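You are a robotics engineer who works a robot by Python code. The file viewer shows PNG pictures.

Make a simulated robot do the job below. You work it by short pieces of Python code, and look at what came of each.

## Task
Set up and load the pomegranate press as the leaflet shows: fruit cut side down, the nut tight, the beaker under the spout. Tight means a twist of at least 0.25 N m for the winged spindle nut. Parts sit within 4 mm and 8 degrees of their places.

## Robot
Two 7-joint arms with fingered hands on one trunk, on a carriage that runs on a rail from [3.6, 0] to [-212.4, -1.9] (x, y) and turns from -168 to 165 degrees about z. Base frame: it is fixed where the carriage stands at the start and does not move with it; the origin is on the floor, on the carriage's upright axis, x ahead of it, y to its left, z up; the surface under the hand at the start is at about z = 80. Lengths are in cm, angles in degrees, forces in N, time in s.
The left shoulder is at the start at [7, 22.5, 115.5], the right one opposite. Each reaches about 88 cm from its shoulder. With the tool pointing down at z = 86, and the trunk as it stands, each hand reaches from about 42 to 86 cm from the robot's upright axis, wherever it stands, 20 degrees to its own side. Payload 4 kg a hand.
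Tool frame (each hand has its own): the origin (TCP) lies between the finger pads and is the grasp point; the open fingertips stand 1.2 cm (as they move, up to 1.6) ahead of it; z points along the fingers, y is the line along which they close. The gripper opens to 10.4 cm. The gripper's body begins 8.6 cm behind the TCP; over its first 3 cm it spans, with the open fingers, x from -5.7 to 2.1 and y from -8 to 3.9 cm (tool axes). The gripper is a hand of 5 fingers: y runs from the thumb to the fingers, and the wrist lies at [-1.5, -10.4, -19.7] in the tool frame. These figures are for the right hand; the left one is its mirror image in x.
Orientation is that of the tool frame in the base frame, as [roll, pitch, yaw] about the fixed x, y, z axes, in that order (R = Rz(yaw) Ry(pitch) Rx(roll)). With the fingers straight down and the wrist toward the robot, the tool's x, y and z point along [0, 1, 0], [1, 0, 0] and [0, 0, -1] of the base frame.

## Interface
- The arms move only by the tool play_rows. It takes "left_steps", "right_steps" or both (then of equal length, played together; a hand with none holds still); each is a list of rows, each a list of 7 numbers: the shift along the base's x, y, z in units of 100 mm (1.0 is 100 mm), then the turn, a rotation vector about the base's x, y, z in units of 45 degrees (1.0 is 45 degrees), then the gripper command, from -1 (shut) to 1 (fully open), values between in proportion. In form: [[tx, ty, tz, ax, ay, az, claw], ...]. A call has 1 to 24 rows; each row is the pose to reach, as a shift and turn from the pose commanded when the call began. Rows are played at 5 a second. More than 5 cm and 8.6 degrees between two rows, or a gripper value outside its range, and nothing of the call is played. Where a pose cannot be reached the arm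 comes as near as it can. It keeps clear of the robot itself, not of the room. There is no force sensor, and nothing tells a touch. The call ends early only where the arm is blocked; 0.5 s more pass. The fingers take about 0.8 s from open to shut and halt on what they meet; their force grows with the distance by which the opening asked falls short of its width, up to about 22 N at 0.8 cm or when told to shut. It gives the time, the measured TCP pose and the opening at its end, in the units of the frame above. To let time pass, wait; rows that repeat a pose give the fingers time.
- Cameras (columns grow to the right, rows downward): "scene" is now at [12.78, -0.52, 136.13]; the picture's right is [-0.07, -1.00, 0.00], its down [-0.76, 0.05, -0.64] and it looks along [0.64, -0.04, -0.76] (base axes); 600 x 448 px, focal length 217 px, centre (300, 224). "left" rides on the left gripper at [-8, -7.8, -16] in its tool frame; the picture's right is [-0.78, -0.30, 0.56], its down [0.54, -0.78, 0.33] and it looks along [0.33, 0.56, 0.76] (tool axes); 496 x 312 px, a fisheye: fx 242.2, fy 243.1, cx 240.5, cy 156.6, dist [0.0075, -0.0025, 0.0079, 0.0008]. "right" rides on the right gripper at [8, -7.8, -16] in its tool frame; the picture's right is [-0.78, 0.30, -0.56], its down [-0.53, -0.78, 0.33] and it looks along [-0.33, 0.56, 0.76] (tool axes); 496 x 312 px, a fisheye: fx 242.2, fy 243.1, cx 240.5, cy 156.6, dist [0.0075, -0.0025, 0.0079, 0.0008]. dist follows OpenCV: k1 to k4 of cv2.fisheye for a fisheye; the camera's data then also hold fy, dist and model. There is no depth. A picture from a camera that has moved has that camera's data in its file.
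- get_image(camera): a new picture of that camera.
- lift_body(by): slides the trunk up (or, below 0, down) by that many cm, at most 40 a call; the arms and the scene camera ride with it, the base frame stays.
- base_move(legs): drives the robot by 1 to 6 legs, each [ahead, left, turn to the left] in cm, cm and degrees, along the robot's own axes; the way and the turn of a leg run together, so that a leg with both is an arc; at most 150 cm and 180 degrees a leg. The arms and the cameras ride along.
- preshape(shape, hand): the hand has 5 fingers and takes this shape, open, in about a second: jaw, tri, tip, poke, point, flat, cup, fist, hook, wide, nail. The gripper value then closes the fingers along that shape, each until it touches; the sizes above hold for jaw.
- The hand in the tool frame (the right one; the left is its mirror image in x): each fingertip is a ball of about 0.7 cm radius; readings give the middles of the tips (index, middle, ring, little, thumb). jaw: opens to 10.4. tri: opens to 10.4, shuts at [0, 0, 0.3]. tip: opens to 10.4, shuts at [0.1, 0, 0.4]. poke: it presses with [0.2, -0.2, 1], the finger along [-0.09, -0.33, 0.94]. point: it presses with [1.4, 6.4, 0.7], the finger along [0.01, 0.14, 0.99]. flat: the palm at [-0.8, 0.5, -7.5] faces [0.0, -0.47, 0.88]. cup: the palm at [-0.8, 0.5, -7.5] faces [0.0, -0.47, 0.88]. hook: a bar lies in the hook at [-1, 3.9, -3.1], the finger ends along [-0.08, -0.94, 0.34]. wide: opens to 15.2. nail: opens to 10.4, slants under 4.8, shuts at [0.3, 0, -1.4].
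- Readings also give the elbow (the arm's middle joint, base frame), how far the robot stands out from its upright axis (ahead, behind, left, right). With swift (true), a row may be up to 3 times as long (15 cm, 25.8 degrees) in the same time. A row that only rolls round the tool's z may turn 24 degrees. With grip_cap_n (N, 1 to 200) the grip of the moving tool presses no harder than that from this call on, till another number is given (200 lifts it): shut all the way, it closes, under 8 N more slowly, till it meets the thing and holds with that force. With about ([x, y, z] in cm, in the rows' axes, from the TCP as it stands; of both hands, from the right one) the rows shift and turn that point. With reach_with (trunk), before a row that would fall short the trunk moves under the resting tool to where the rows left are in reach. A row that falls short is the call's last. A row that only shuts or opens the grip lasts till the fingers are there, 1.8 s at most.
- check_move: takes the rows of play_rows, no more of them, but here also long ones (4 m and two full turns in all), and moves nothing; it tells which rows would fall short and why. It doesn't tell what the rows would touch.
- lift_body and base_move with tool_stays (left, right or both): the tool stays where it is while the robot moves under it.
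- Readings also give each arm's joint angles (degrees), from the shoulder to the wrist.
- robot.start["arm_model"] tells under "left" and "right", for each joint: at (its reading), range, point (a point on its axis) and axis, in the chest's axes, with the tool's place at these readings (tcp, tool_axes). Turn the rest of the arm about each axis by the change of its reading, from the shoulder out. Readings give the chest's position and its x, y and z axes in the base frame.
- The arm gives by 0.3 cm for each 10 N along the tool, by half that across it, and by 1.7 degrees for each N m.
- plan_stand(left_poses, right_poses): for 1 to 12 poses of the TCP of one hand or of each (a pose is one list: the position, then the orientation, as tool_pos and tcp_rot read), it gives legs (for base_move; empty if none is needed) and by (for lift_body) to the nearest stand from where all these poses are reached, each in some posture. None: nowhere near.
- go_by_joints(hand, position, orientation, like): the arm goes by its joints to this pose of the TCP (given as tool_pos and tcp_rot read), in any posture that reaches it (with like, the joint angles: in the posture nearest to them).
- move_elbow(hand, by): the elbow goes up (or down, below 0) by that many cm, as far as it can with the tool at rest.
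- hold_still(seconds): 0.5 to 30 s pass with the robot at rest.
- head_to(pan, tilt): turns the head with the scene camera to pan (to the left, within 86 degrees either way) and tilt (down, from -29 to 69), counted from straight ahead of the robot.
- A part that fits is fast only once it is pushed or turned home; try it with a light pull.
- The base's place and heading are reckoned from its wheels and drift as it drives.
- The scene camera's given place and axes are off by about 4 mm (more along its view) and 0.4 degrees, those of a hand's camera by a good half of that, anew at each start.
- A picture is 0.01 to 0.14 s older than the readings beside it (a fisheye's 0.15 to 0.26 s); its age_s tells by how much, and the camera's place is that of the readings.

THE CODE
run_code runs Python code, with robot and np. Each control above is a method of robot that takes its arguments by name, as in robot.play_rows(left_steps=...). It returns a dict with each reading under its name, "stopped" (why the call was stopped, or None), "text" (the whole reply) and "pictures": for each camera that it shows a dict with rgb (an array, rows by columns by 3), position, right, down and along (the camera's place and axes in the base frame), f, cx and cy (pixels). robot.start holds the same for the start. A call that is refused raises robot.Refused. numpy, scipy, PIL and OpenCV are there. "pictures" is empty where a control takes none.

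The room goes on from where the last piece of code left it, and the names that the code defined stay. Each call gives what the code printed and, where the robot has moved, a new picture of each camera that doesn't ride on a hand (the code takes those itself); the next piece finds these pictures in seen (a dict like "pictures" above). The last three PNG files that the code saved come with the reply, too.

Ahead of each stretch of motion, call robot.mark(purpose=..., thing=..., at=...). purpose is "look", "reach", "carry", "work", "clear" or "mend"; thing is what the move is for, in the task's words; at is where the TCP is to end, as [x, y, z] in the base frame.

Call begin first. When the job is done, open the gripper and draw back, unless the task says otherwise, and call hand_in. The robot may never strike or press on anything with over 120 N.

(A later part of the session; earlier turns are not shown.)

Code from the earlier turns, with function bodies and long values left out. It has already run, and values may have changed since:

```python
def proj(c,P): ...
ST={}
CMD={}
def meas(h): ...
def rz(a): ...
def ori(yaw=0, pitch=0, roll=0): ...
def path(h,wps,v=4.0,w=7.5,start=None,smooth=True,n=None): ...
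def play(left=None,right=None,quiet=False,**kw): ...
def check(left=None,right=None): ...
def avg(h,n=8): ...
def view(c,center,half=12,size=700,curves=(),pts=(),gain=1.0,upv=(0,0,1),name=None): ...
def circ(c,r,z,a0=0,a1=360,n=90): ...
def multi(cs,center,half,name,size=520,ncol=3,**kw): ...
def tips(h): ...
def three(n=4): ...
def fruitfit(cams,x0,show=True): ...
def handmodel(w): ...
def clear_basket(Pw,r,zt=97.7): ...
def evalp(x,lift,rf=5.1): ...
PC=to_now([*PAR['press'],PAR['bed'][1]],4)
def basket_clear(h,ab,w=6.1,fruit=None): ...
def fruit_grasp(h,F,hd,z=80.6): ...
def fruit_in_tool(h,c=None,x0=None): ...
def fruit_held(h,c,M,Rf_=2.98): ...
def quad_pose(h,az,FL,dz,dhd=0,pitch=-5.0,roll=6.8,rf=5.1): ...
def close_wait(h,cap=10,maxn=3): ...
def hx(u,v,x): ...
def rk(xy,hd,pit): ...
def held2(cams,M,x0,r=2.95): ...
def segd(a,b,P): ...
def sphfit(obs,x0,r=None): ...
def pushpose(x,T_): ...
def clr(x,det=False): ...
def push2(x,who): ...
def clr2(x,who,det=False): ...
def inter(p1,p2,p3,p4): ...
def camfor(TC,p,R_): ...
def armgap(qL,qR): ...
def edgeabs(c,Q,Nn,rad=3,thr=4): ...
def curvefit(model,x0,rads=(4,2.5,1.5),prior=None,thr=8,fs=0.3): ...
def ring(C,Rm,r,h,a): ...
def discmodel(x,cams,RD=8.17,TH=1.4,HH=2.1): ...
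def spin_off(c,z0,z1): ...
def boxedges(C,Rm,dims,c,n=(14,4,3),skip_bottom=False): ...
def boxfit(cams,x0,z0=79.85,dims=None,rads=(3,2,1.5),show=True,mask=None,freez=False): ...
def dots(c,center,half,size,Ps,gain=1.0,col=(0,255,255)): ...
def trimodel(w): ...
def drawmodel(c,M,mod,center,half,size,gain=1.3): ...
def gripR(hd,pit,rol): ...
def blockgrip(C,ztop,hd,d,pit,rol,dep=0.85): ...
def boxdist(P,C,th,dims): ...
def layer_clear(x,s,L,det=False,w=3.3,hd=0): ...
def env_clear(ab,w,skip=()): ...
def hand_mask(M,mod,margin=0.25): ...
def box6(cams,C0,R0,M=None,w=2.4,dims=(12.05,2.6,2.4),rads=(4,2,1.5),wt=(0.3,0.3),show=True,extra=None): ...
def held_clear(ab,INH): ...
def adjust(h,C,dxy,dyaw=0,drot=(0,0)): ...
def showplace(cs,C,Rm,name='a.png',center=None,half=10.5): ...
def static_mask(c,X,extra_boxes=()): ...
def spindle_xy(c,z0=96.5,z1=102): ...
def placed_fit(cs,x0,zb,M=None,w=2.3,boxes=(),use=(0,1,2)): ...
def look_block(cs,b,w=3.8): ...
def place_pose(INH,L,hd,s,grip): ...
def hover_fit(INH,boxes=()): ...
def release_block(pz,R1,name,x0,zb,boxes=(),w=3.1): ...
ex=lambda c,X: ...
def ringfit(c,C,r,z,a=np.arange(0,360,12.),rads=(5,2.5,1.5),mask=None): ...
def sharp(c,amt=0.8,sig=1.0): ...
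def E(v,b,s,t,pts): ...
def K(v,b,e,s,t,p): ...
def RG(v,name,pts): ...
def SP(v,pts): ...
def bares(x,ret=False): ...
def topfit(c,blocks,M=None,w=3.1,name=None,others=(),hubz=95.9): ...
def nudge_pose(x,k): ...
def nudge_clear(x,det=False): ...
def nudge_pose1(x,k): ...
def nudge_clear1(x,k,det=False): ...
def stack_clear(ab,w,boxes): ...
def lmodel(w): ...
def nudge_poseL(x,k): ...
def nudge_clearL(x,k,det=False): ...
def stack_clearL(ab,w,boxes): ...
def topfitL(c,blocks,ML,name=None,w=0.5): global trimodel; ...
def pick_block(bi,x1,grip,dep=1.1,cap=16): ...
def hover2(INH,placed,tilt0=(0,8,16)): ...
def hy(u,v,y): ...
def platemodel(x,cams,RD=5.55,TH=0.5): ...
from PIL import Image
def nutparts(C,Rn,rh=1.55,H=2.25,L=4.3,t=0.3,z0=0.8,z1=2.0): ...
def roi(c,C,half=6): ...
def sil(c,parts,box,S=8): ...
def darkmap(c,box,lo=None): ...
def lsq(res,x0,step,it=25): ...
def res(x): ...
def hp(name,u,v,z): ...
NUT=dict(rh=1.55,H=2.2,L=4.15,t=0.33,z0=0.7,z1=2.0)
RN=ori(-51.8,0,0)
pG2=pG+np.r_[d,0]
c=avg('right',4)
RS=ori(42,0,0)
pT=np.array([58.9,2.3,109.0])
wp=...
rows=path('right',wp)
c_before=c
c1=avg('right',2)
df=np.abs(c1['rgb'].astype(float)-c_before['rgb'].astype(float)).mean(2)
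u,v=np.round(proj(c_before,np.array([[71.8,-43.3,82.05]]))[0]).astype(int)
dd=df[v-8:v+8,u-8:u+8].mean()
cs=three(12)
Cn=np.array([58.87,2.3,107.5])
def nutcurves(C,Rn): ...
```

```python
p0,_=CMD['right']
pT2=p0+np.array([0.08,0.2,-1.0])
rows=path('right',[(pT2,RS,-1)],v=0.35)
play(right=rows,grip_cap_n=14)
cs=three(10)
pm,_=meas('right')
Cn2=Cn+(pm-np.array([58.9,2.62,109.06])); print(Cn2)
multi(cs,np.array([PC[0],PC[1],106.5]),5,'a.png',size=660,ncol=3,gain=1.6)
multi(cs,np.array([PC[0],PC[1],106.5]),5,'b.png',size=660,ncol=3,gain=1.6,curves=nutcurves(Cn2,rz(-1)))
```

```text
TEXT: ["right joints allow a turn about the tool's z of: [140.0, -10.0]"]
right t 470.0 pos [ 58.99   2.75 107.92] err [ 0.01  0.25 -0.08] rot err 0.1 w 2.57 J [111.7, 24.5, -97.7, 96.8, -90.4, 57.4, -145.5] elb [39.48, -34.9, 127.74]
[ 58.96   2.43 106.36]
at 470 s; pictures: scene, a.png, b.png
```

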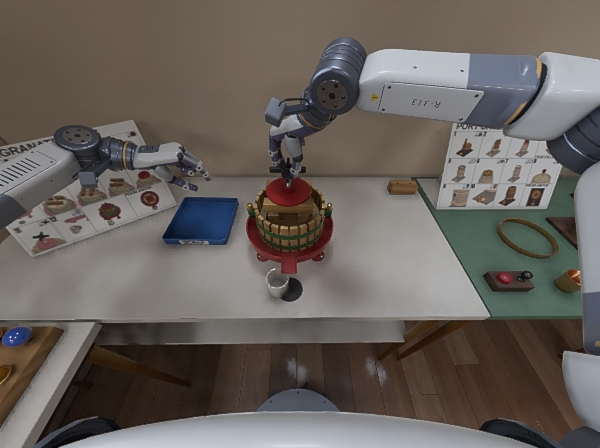

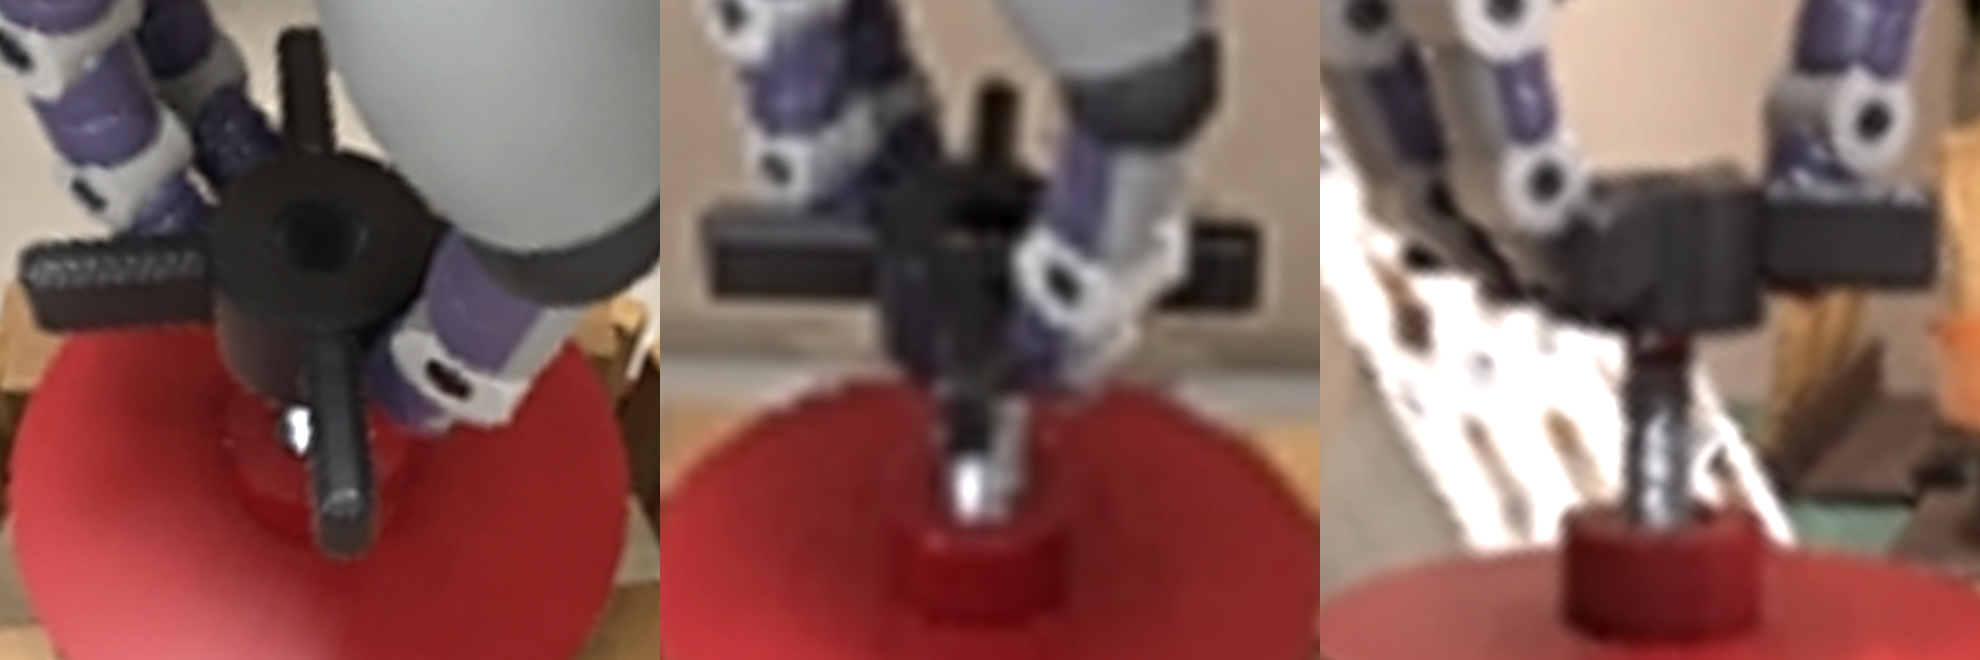

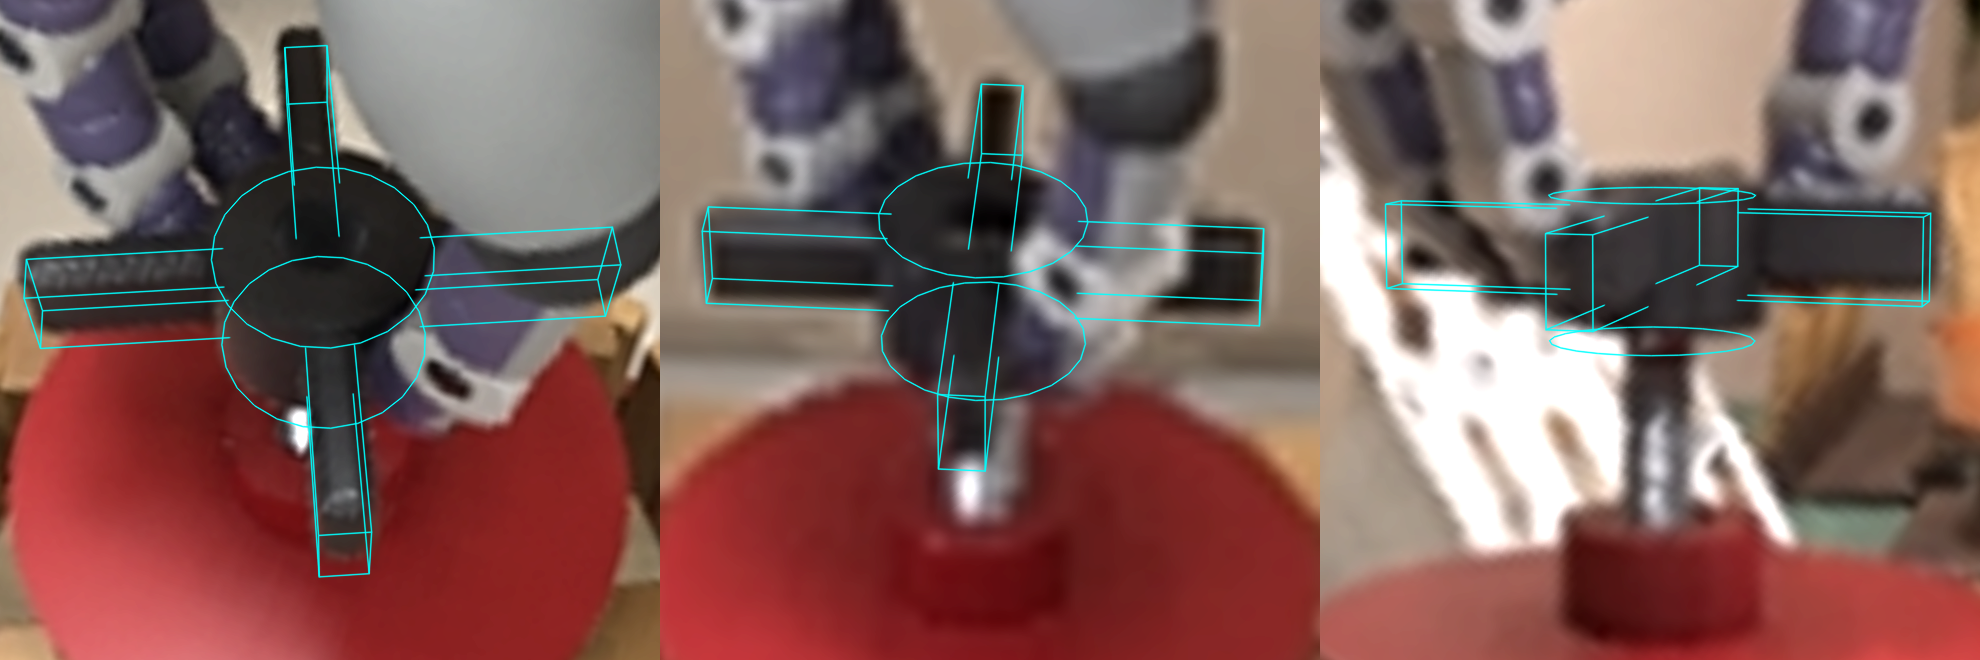

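```python
p0,_=CMD['right']
pT3=p0+np.array([0.0,0.02,-0.7])
rows=path('right',[(pT3,RS,-1)],v=0.24)
print(len(rows))
play(right=rows,grip_cap_n=14)
cs=three(10)
pm,_=meas('right')
Cn2=Cn+(pm-np.array([58.9,2.62,109.06])); print(Cn2, tips('right'))
multi(cs,np.array([PC[0],PC[1],106.5]),5,'a.png',size=660,ncol=3,gain=1.6)
multi(cs,np.array([PC[0],PC[1],106.5]),5,'b.png',size=660,ncol=3,gain=1.6,curves=nutcurves(Cn2,rz(-1)))
```

```text
3
TEXT: ["right joints allow a turn about the tool's z of: [140.0, -10.0]"]
right t 470.9 pos [ 58.89   2.65 107.71] err [-0.09  0.13  0.41] rot err 0.3 w 2.59 J [111.4, 24.5, -97.9, 97.1, -91.1, 56.9, -145.0] elb [39.46, -34.89, 127.24]
[ 58.86   2.33 106.15] [[ 59.62   4.53 107.25]
 [ 61.03   3.49 107.45]
 [ 60.18   0.52 114.31]
 [ 61.02  -0.43 114.79]
 [ 57.27   1.33 107.47]]
at 471 s; pictures: scene, a.png, b.png
```

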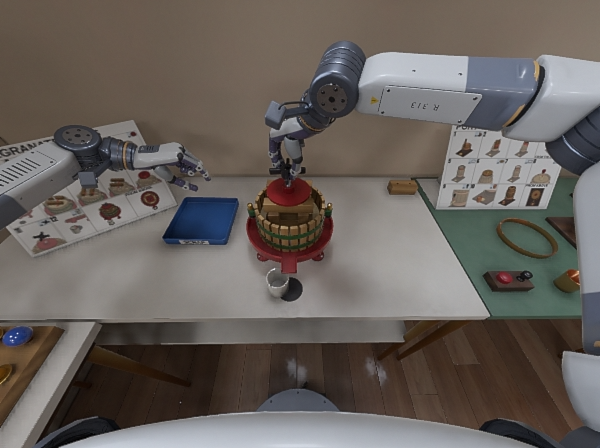

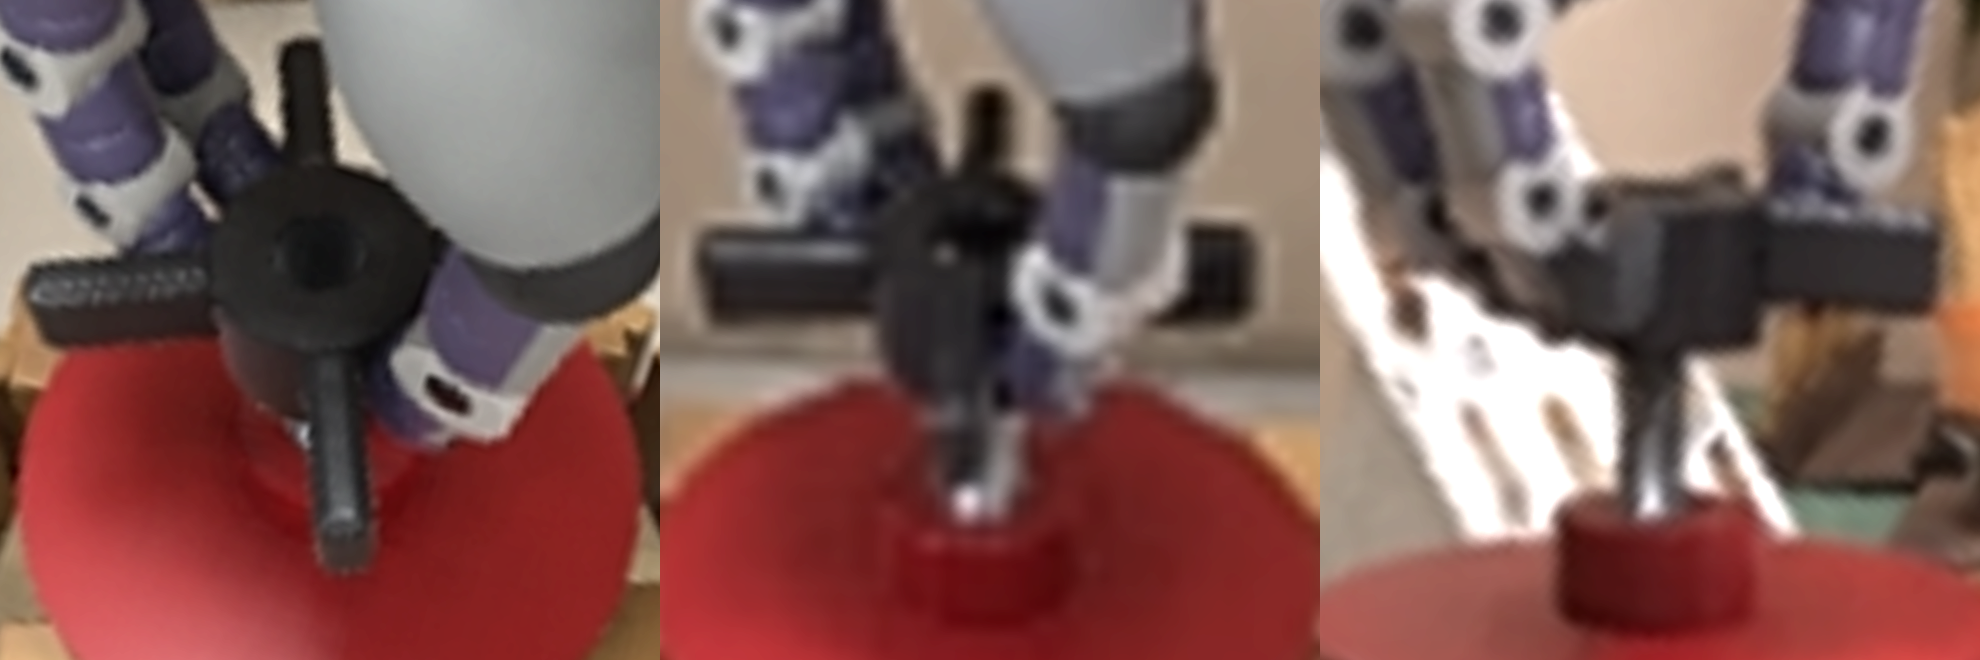

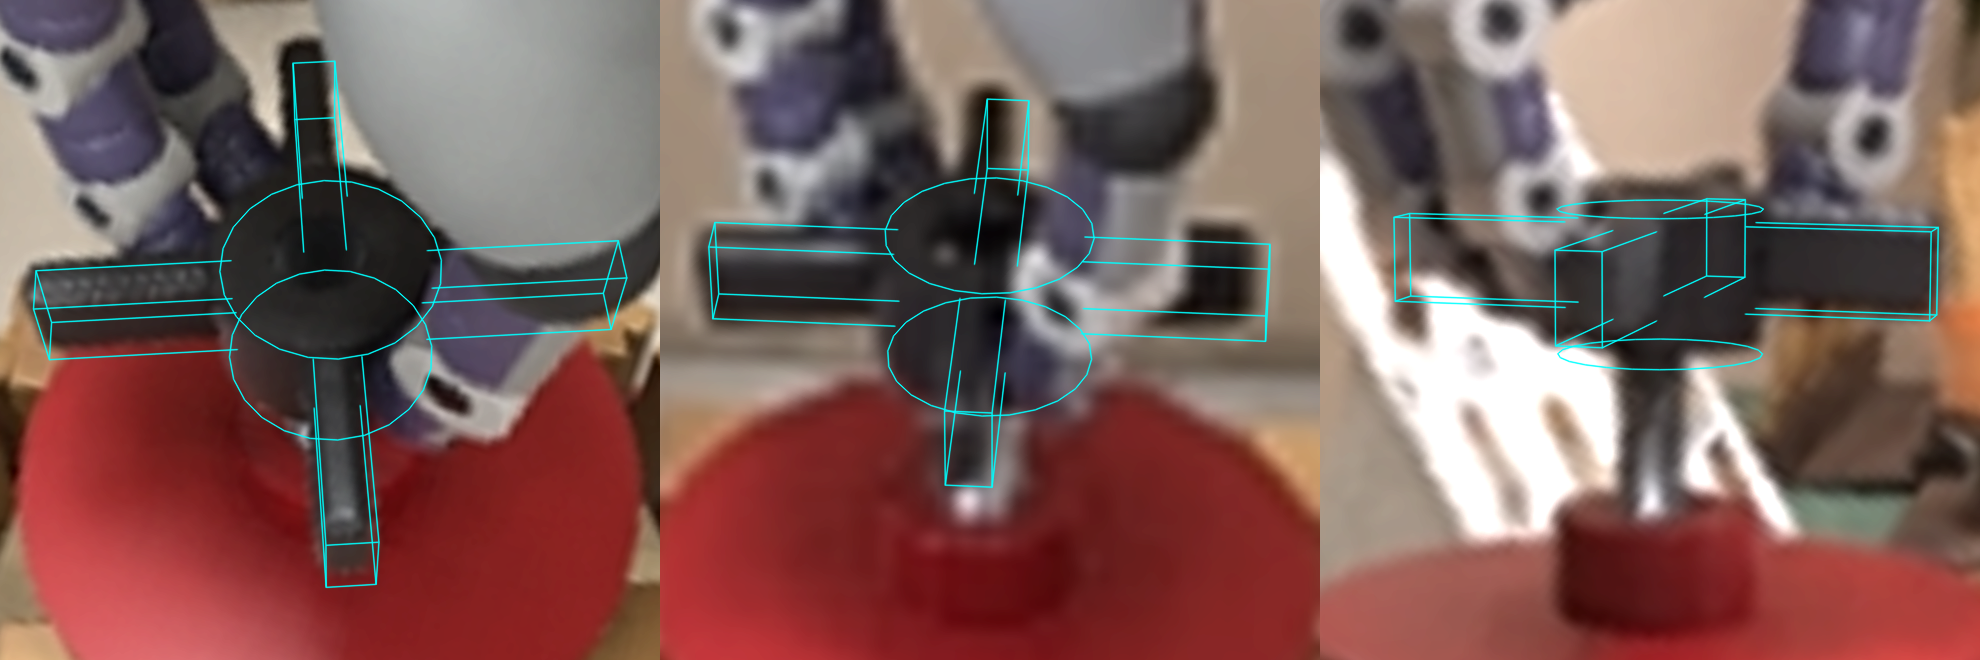

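```python
robot.mark(purpose='work',thing='winged spindle nut',at=[58.95,2.4,107.4])
p0,_=CMD['right']
pT4=p0+np.array([0.03,-0.17,0.15])
rows=[(p0+(pT4-p0)*min(1,(k+1)/2),ori(42-5*(k+1),0,0),-1) for k in range(4)]
play(right=rows,grip_cap_n=14)
def look_nut(yaw=None,zc=106.0,half=5,model=False):
    global cs
    cs=three(8)
    multi(cs,np.array([PC[0],PC[1],zc]),half,'a.png',size=660,ncol=3,gain=1.6)
    print(tips('right'))
look_nut()
```

```text
TEXT: ["right joints allow a turn about the tool's z of: [120.0, -30.0]"]
right t 472.1 pos [ 58.96   2.43 107.4 ] err [-0.05  0.08 -0.05] rot err 0.3 w 2.58 J [115.5, 21.1, -102.2, 99.7, -99.4, 63.1, -117.9] elb [39.82, -33.03, 130.13]
[[ 60.42   4.02 107.01]
 [ 61.26   2.49 107.13]
 [ 59.46  -0.06 113.98]
 [ 59.92  -1.24 114.46]
 [ 57.06   1.67 107.12]]
at 472 s; pictures: scene, a.png
```

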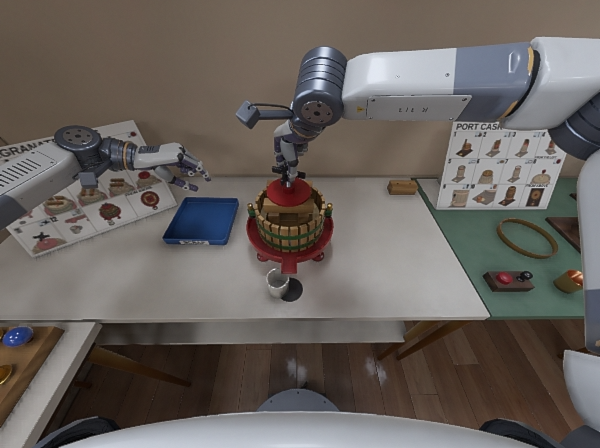

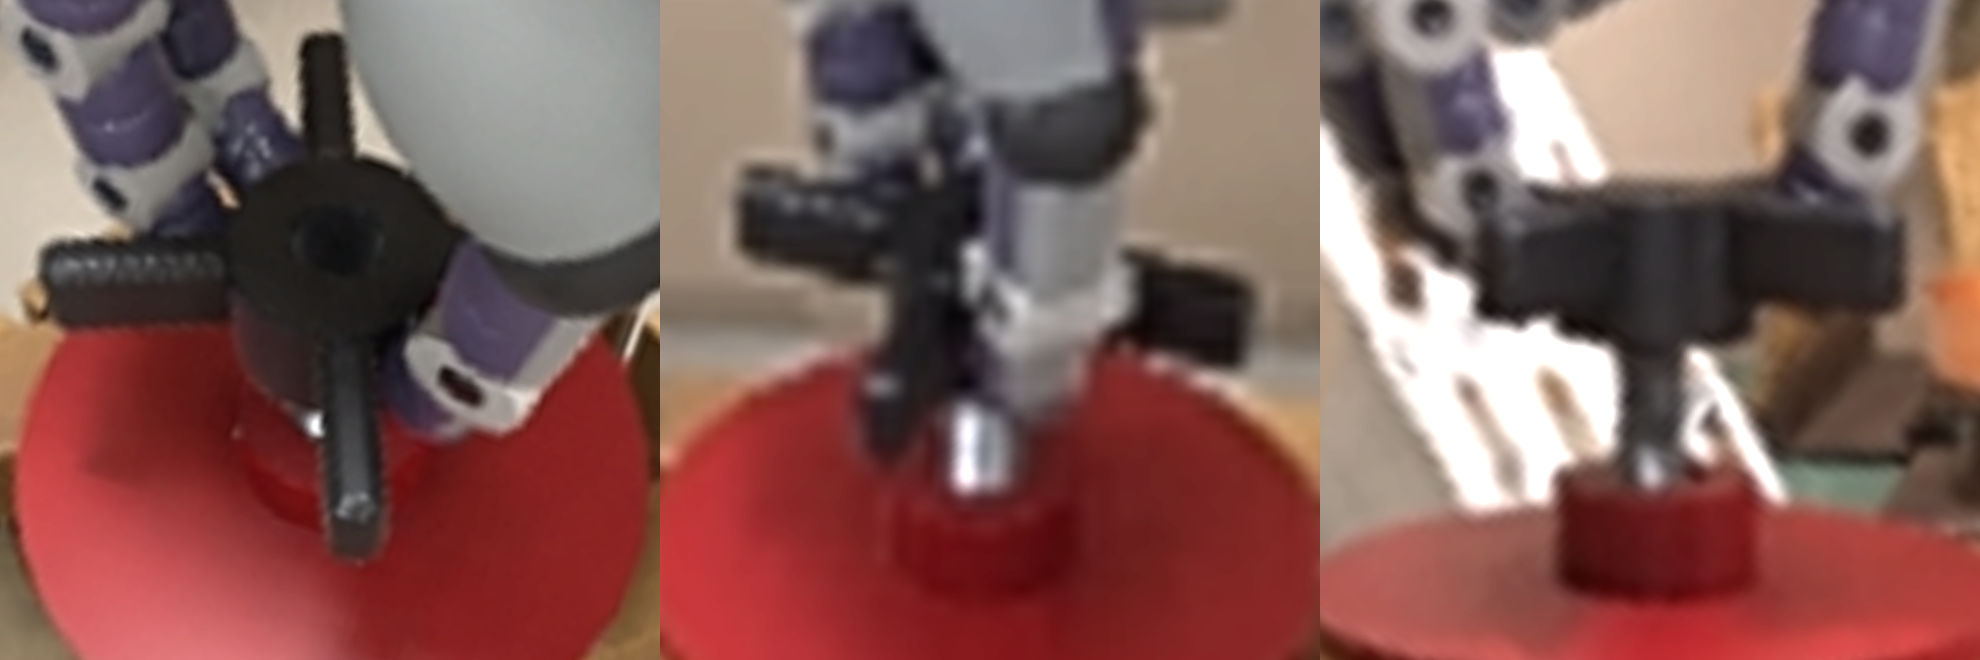

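```python
p0,_=CMD['right']
HD=22
rows=[(p0+np.array([0,0,-0.5])*(k+1)/3,ori(HD-4*(k+1),0,0),-1) for k in range(3)]; HD-=12
play(right=rows,grip_cap_n=14)
look_nut()
```

```text
TEXT: ["right joints allow a turn about the tool's z of: [110.0, -50.0]"]
right t 473.1 pos [ 59.12   2.64 106.8 ] err [ 0.11  0.29 -0.15] rot err 0.2 w 2.59 J [116.9, 17.9, -103.8, 99.6, -101.8, 69.0, -103.8] elb [39.64, -31.48, 130.44]
[[ 60.89   3.88 106.41]
 [ 61.38   2.21 106.53]
 [ 59.09   0.12 113.38]
 [ 59.29  -1.14 113.86]
 [ 57.1    2.3  106.53]]
at 473 s; pictures: scene, a.png
```

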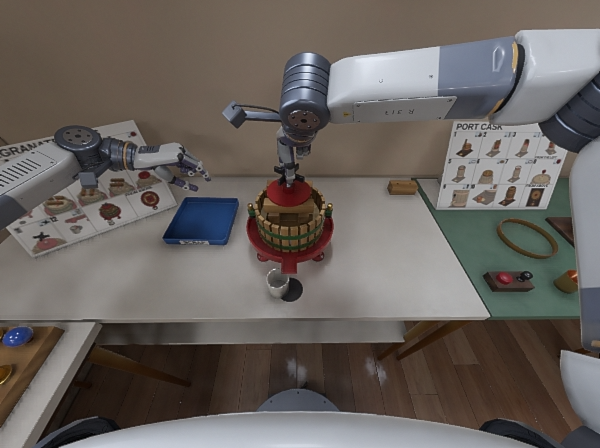

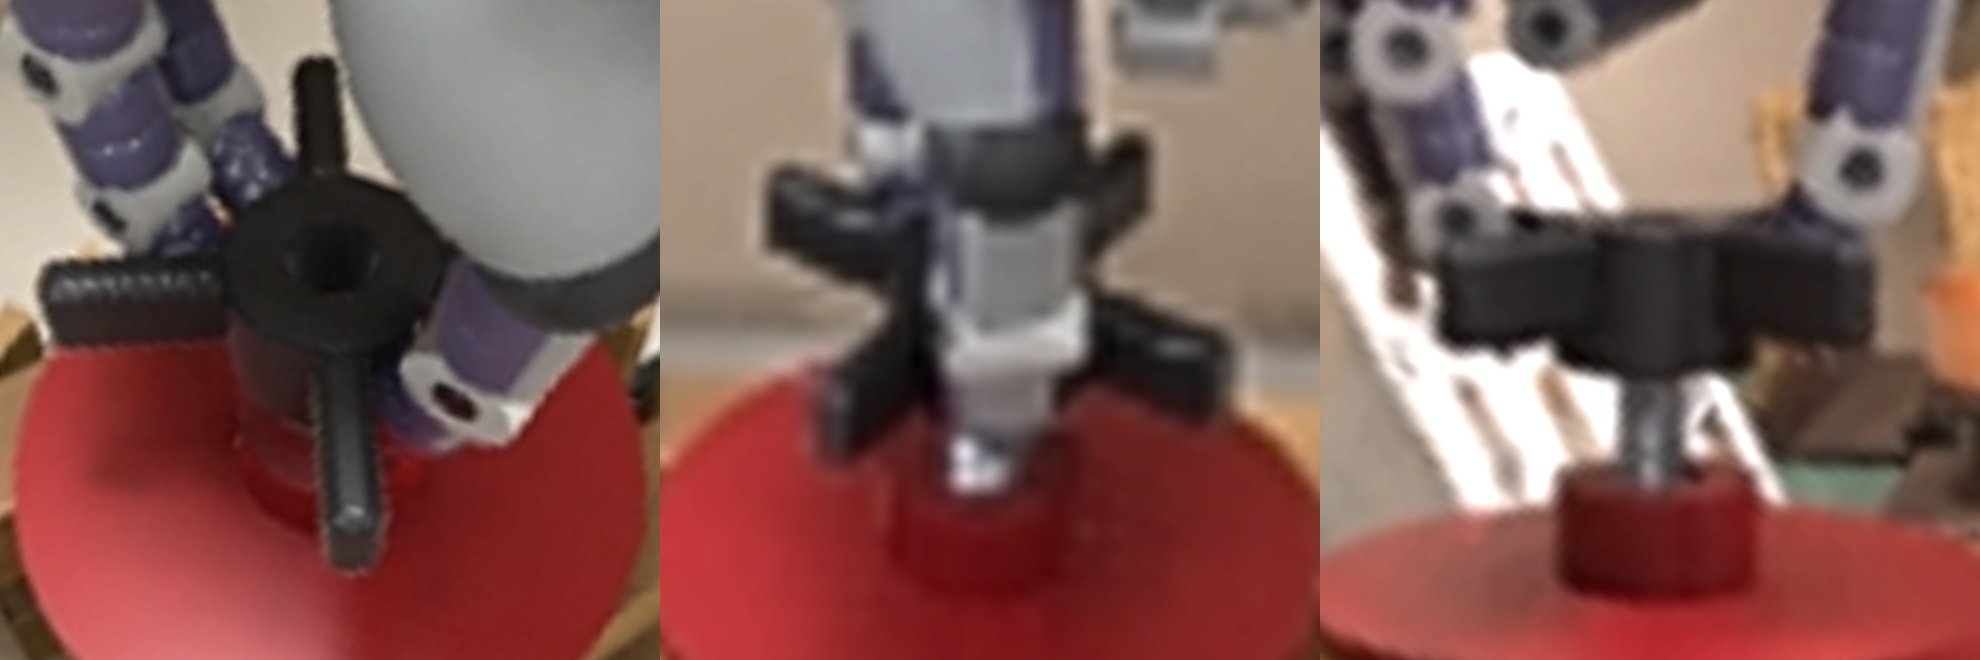

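```python
p0,R0=CMD['right']
rows=[(p0+np.array([0,0.03,-0.75])*(k+1)/3,R0,-1) for k in range(3)]
play(right=rows,grip_cap_n=14)
look_nut()
```

```text
TEXT: ["right joints allow a turn about the tool's z of: [120.0, -50.0]"]
right t 473.9 pos [ 59.04   2.56 106.4 ] err [0.03 0.18 0.2 ] rot err 0.4 w 2.59 J [116.4, 17.8, -104.2, 100.0, -102.7, 68.7, -103.0] elb [39.74, -31.05, 130.1]
[[ 60.81   3.8  106.01]
 [ 61.39   2.21 106.13]
 [ 58.99   0.02 112.98]
 [ 59.19  -1.23 113.45]
 [ 57.02   2.22 106.12]]
at 474 s; pictures: scene, a.png
```

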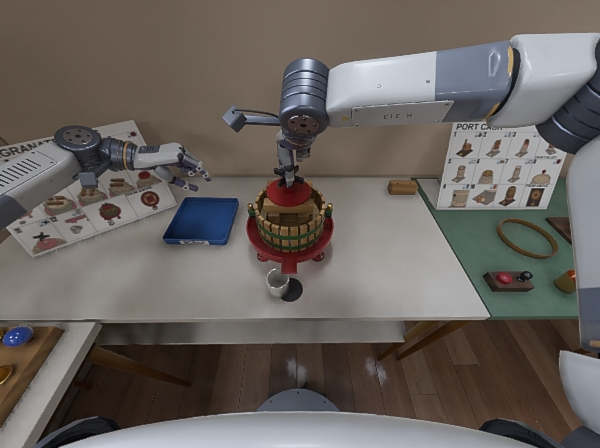

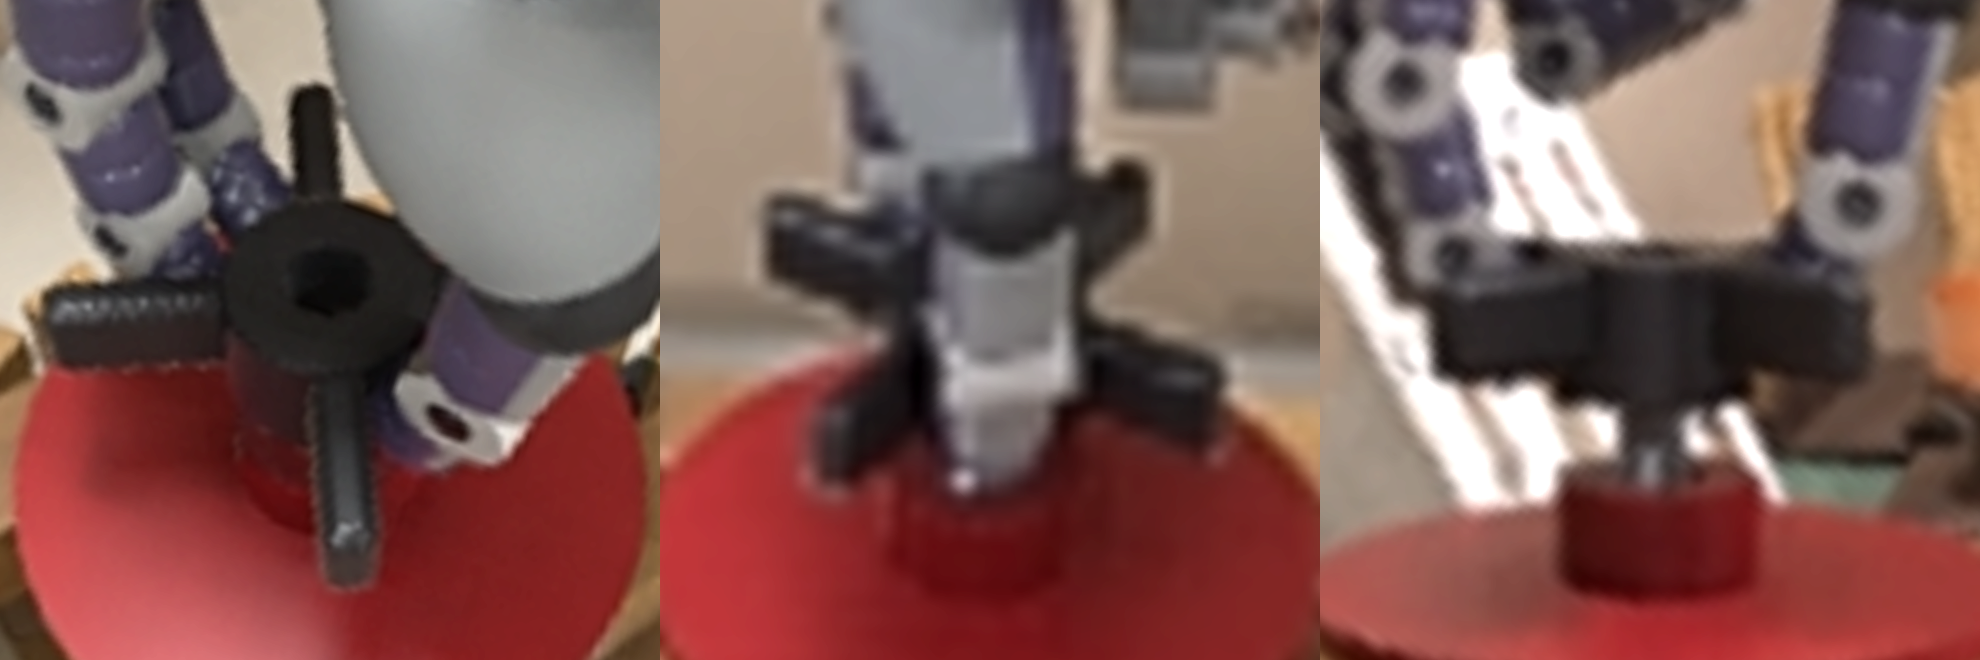

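```python
p0,R0=CMD['right']
n=8
rows=[(p0+np.array([0,0.0,-0.08])*(k+1)/n,ori(HD-7.5*(k+1),0,0),-1) for k in range(n)]
r=check(right=rows+[(rows[-1][0],ori(HD-60-7.5*(k+1),0,0),-1) for k in range(8)])
play(right=rows,grip_cap_n=14); HD-=60
look_nut()
```

```text
16 rows: every row is in reach
right fingertips at the last pose, as now bent (base frame): [[59.1, 0.2, 105.7], [57.5, 0.6, 105.8], [56.8, 3.8, 112.7], [55.7, 4.2, 113.2], [59.8, 4.3, 105.7]]
TEXT: ["right joints allow a turn about the tool's z of: [50.0, -110.0]"]
right t 476.0 pos [ 59.14   2.51 106.25] err [0.13 0.13 0.13] rot err 0.5 w 2.62 J [117.8, -1.2, -108.1, 80.4, -89.7, 99.5, -55.7] elb [40.25, -20.01, 131.7]
[[ 61.1    1.6  105.87]
 [ 60.01   0.3  105.98]
 [ 56.92   1.3  112.83]
 [ 55.93   0.5  113.31]
 [ 57.84   4.09 105.97]]
at 476 s; pictures: scene, a.png
```

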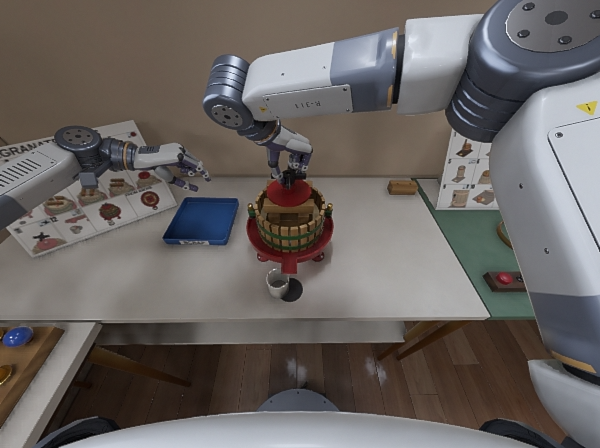

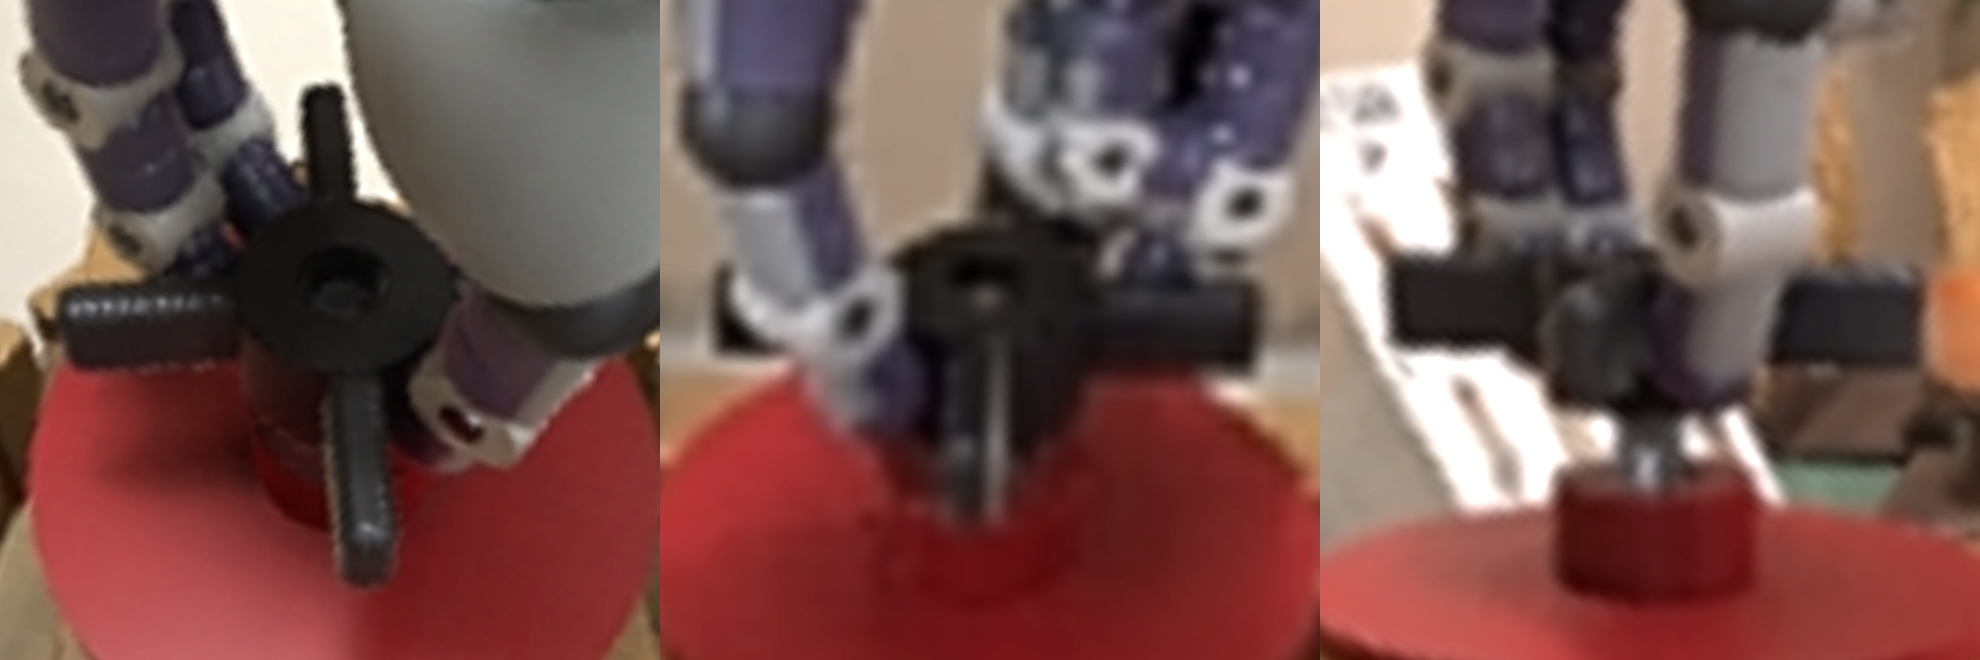

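```python
csA=cs
p0,R0=CMD['right']
n=7
rows=[(p0+np.array([-0.03,0.0,-0.09])*(k+1)/n,ori(HD-7.5*(k+1),0,0),-1) for k in range(n)]
play(right=rows,grip_cap_n=14); HD-=7.5*n
print(HD)
look_nut()
```

```text
TEXT: ["right joints allow a turn about the tool's z of: [0.0, -160.0]"]
right t 477.7 pos [ 59.13   2.51 106.25] err [0.15 0.13 0.22] rot err 0.6 w 2.65 J [115.3, -15.7, -120.3, 48.5, -62.9, 115.6, -25.9] elb [39.75, -11.69, 129.16]
-102.5
[[ 59.59   0.48 105.82]
 [ 57.88   0.55 105.98]
 [ 56.77   3.53 112.82]
 [ 55.53   3.82 113.28]
 [ 59.73   4.6  105.91]]
at 478 s; pictures: scene, a.png
```

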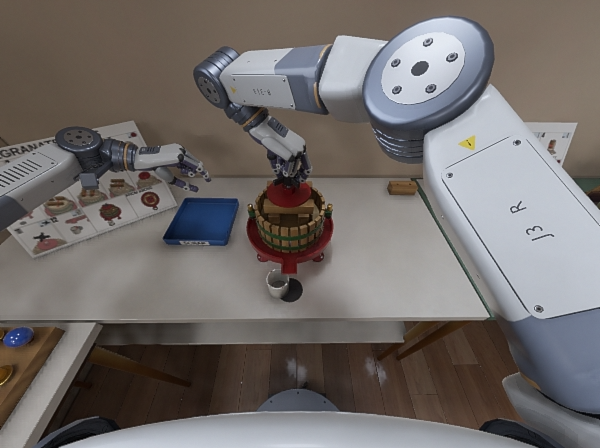

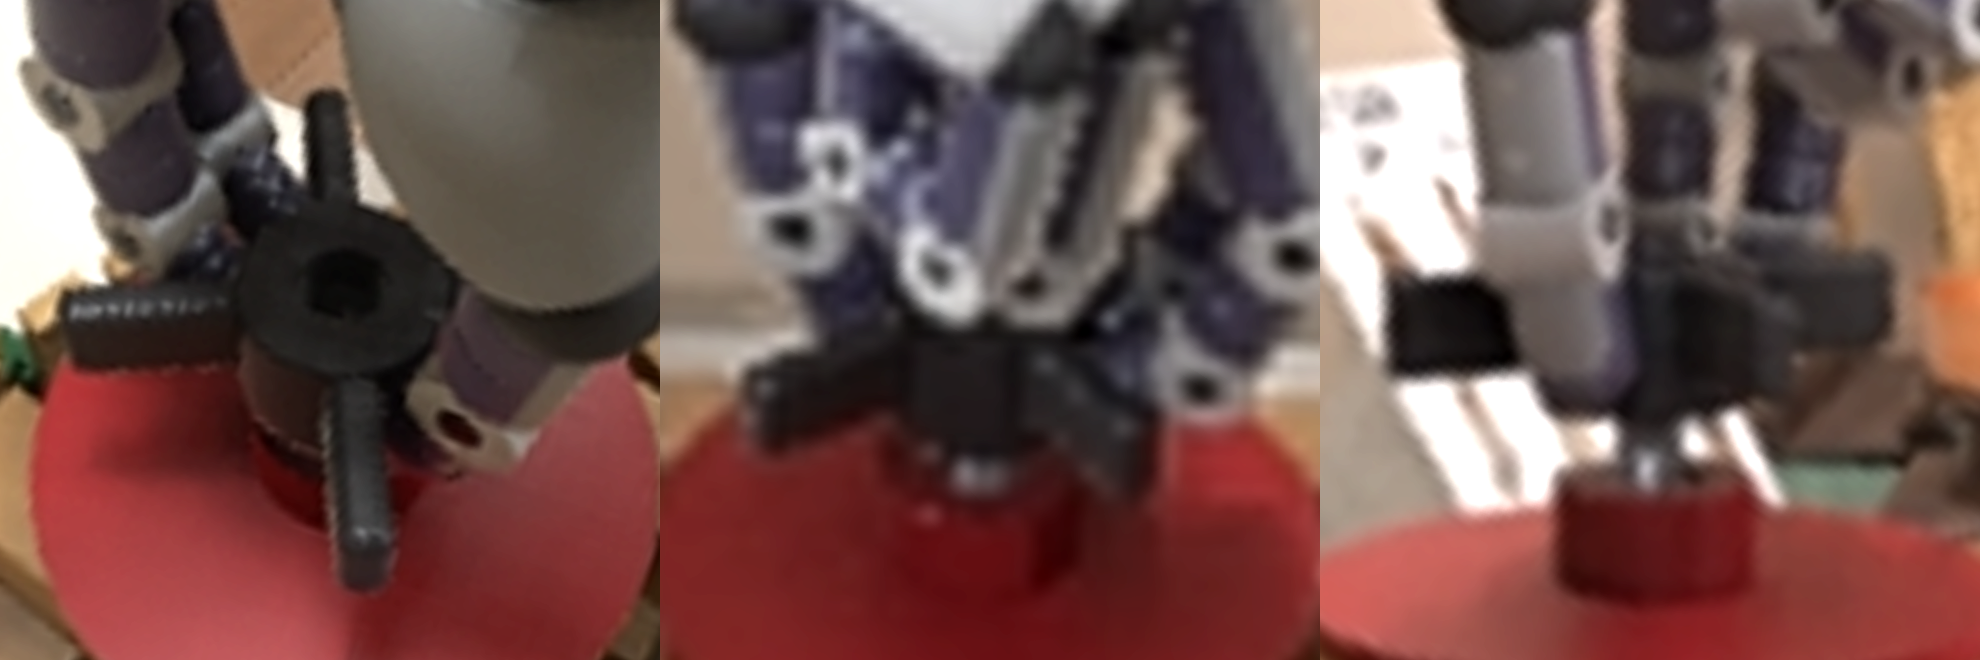

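```python
csB=cs
hubc=[circ([58.93,2.38],1.5,103.72),circ([58.93,2.38],1.5,102.1)]
a=view(csA[2],np.array([PC[0],PC[1],105.0]),5,900,curves=nutcurves(np.array([58.95,2.4,104.75]),rz(-3))+hubc,gain=2.2)
b=view(csB[2],np.array([PC[0],PC[1],105.0]),5,900,curves=nutcurves(np.array([58.95,2.4,104.75]),rz(-55.5))+hubc,gain=2.2)
print(type(a))
def im(a): 
    return np.asarray(a[0] if isinstance(a,tuple) else a)
Image.fromarray(np.hstack([im(a),im(b)])).save('a.png')
print(csA[2]['position'],csB[2]['position'])
```

```text
<class 'tuple'>
[ 50.06  37.38 111.51] [ 50.06  37.38 111.5 ]
at 478 s; pictures: a.png
```

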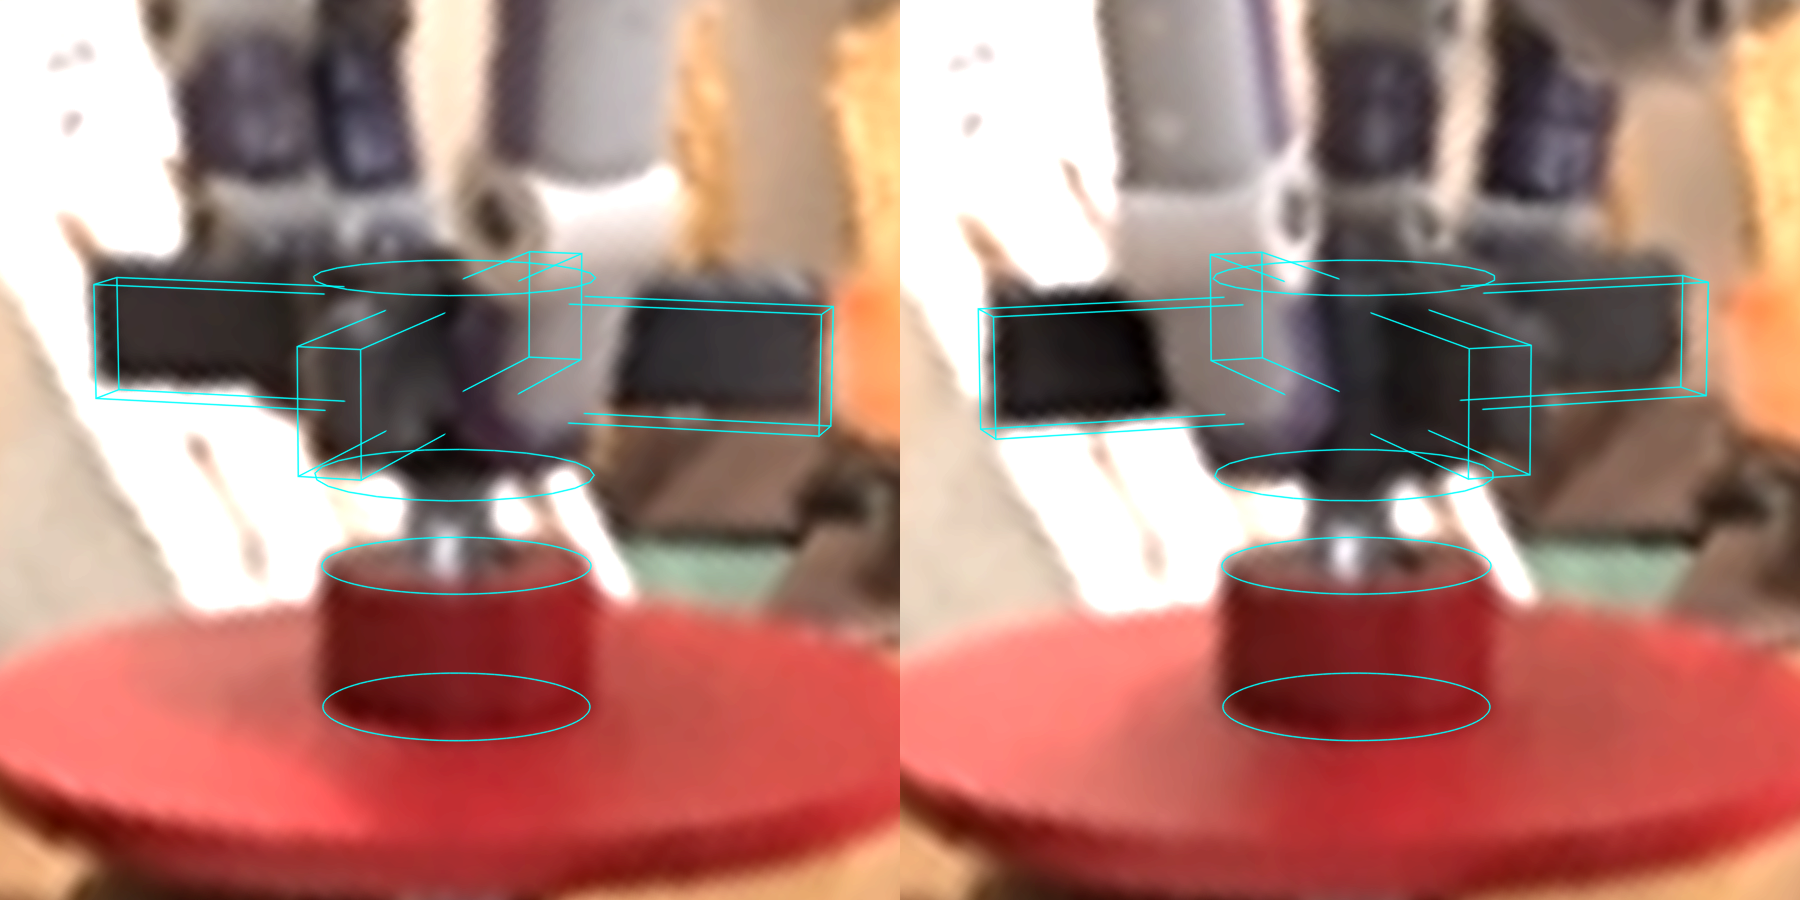

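```python
p0,R0=CMD['right']
rows=[(p0+np.array([0,0,0.27])*(k+1),R0,-1) for k in range(2)]+[(p0+np.array([0,0,0.54]),R0,-1)]
play(right=rows,grip_cap_n=14)
cs=three(8)
a=view(csB[2],np.array([PC[0],PC[1],105.0]),5,900,curves=nutcurves(np.array([58.95,2.4,104.96]),rz(-55.5))+hubc,gain=2.0)
b=view(cs[2],np.array([PC[0],PC[1],105.0]),5,900,curves=nutcurves(np.array([58.95,2.4,104.96]),rz(-55.5))+hubc,gain=2.0)
Image.fromarray(np.hstack([im(a),im(b)])).save('a.png')
print(tips('right'))
```

```text
TEXT: ["right joints allow a turn about the tool's z of: [0.0, -160.0]"]
right t 478.4 pos [ 59.1    2.49 106.27] err [ 0.12  0.11 -0.3 ] rot err 0.4 w 2.61 J [116.3, -16.2, -122.0, 48.3, -60.9, 115.2, -26.7] elb [39.5, -11.7, 129.57]
[[ 59.55   0.46 105.83]
 [ 57.84   0.54 106.01]
 [ 56.77   3.51 112.85]
 [ 55.53   3.8  113.32]
 [ 59.7    4.58 105.93]]
at 478 s; pictures: scene, a.png
```

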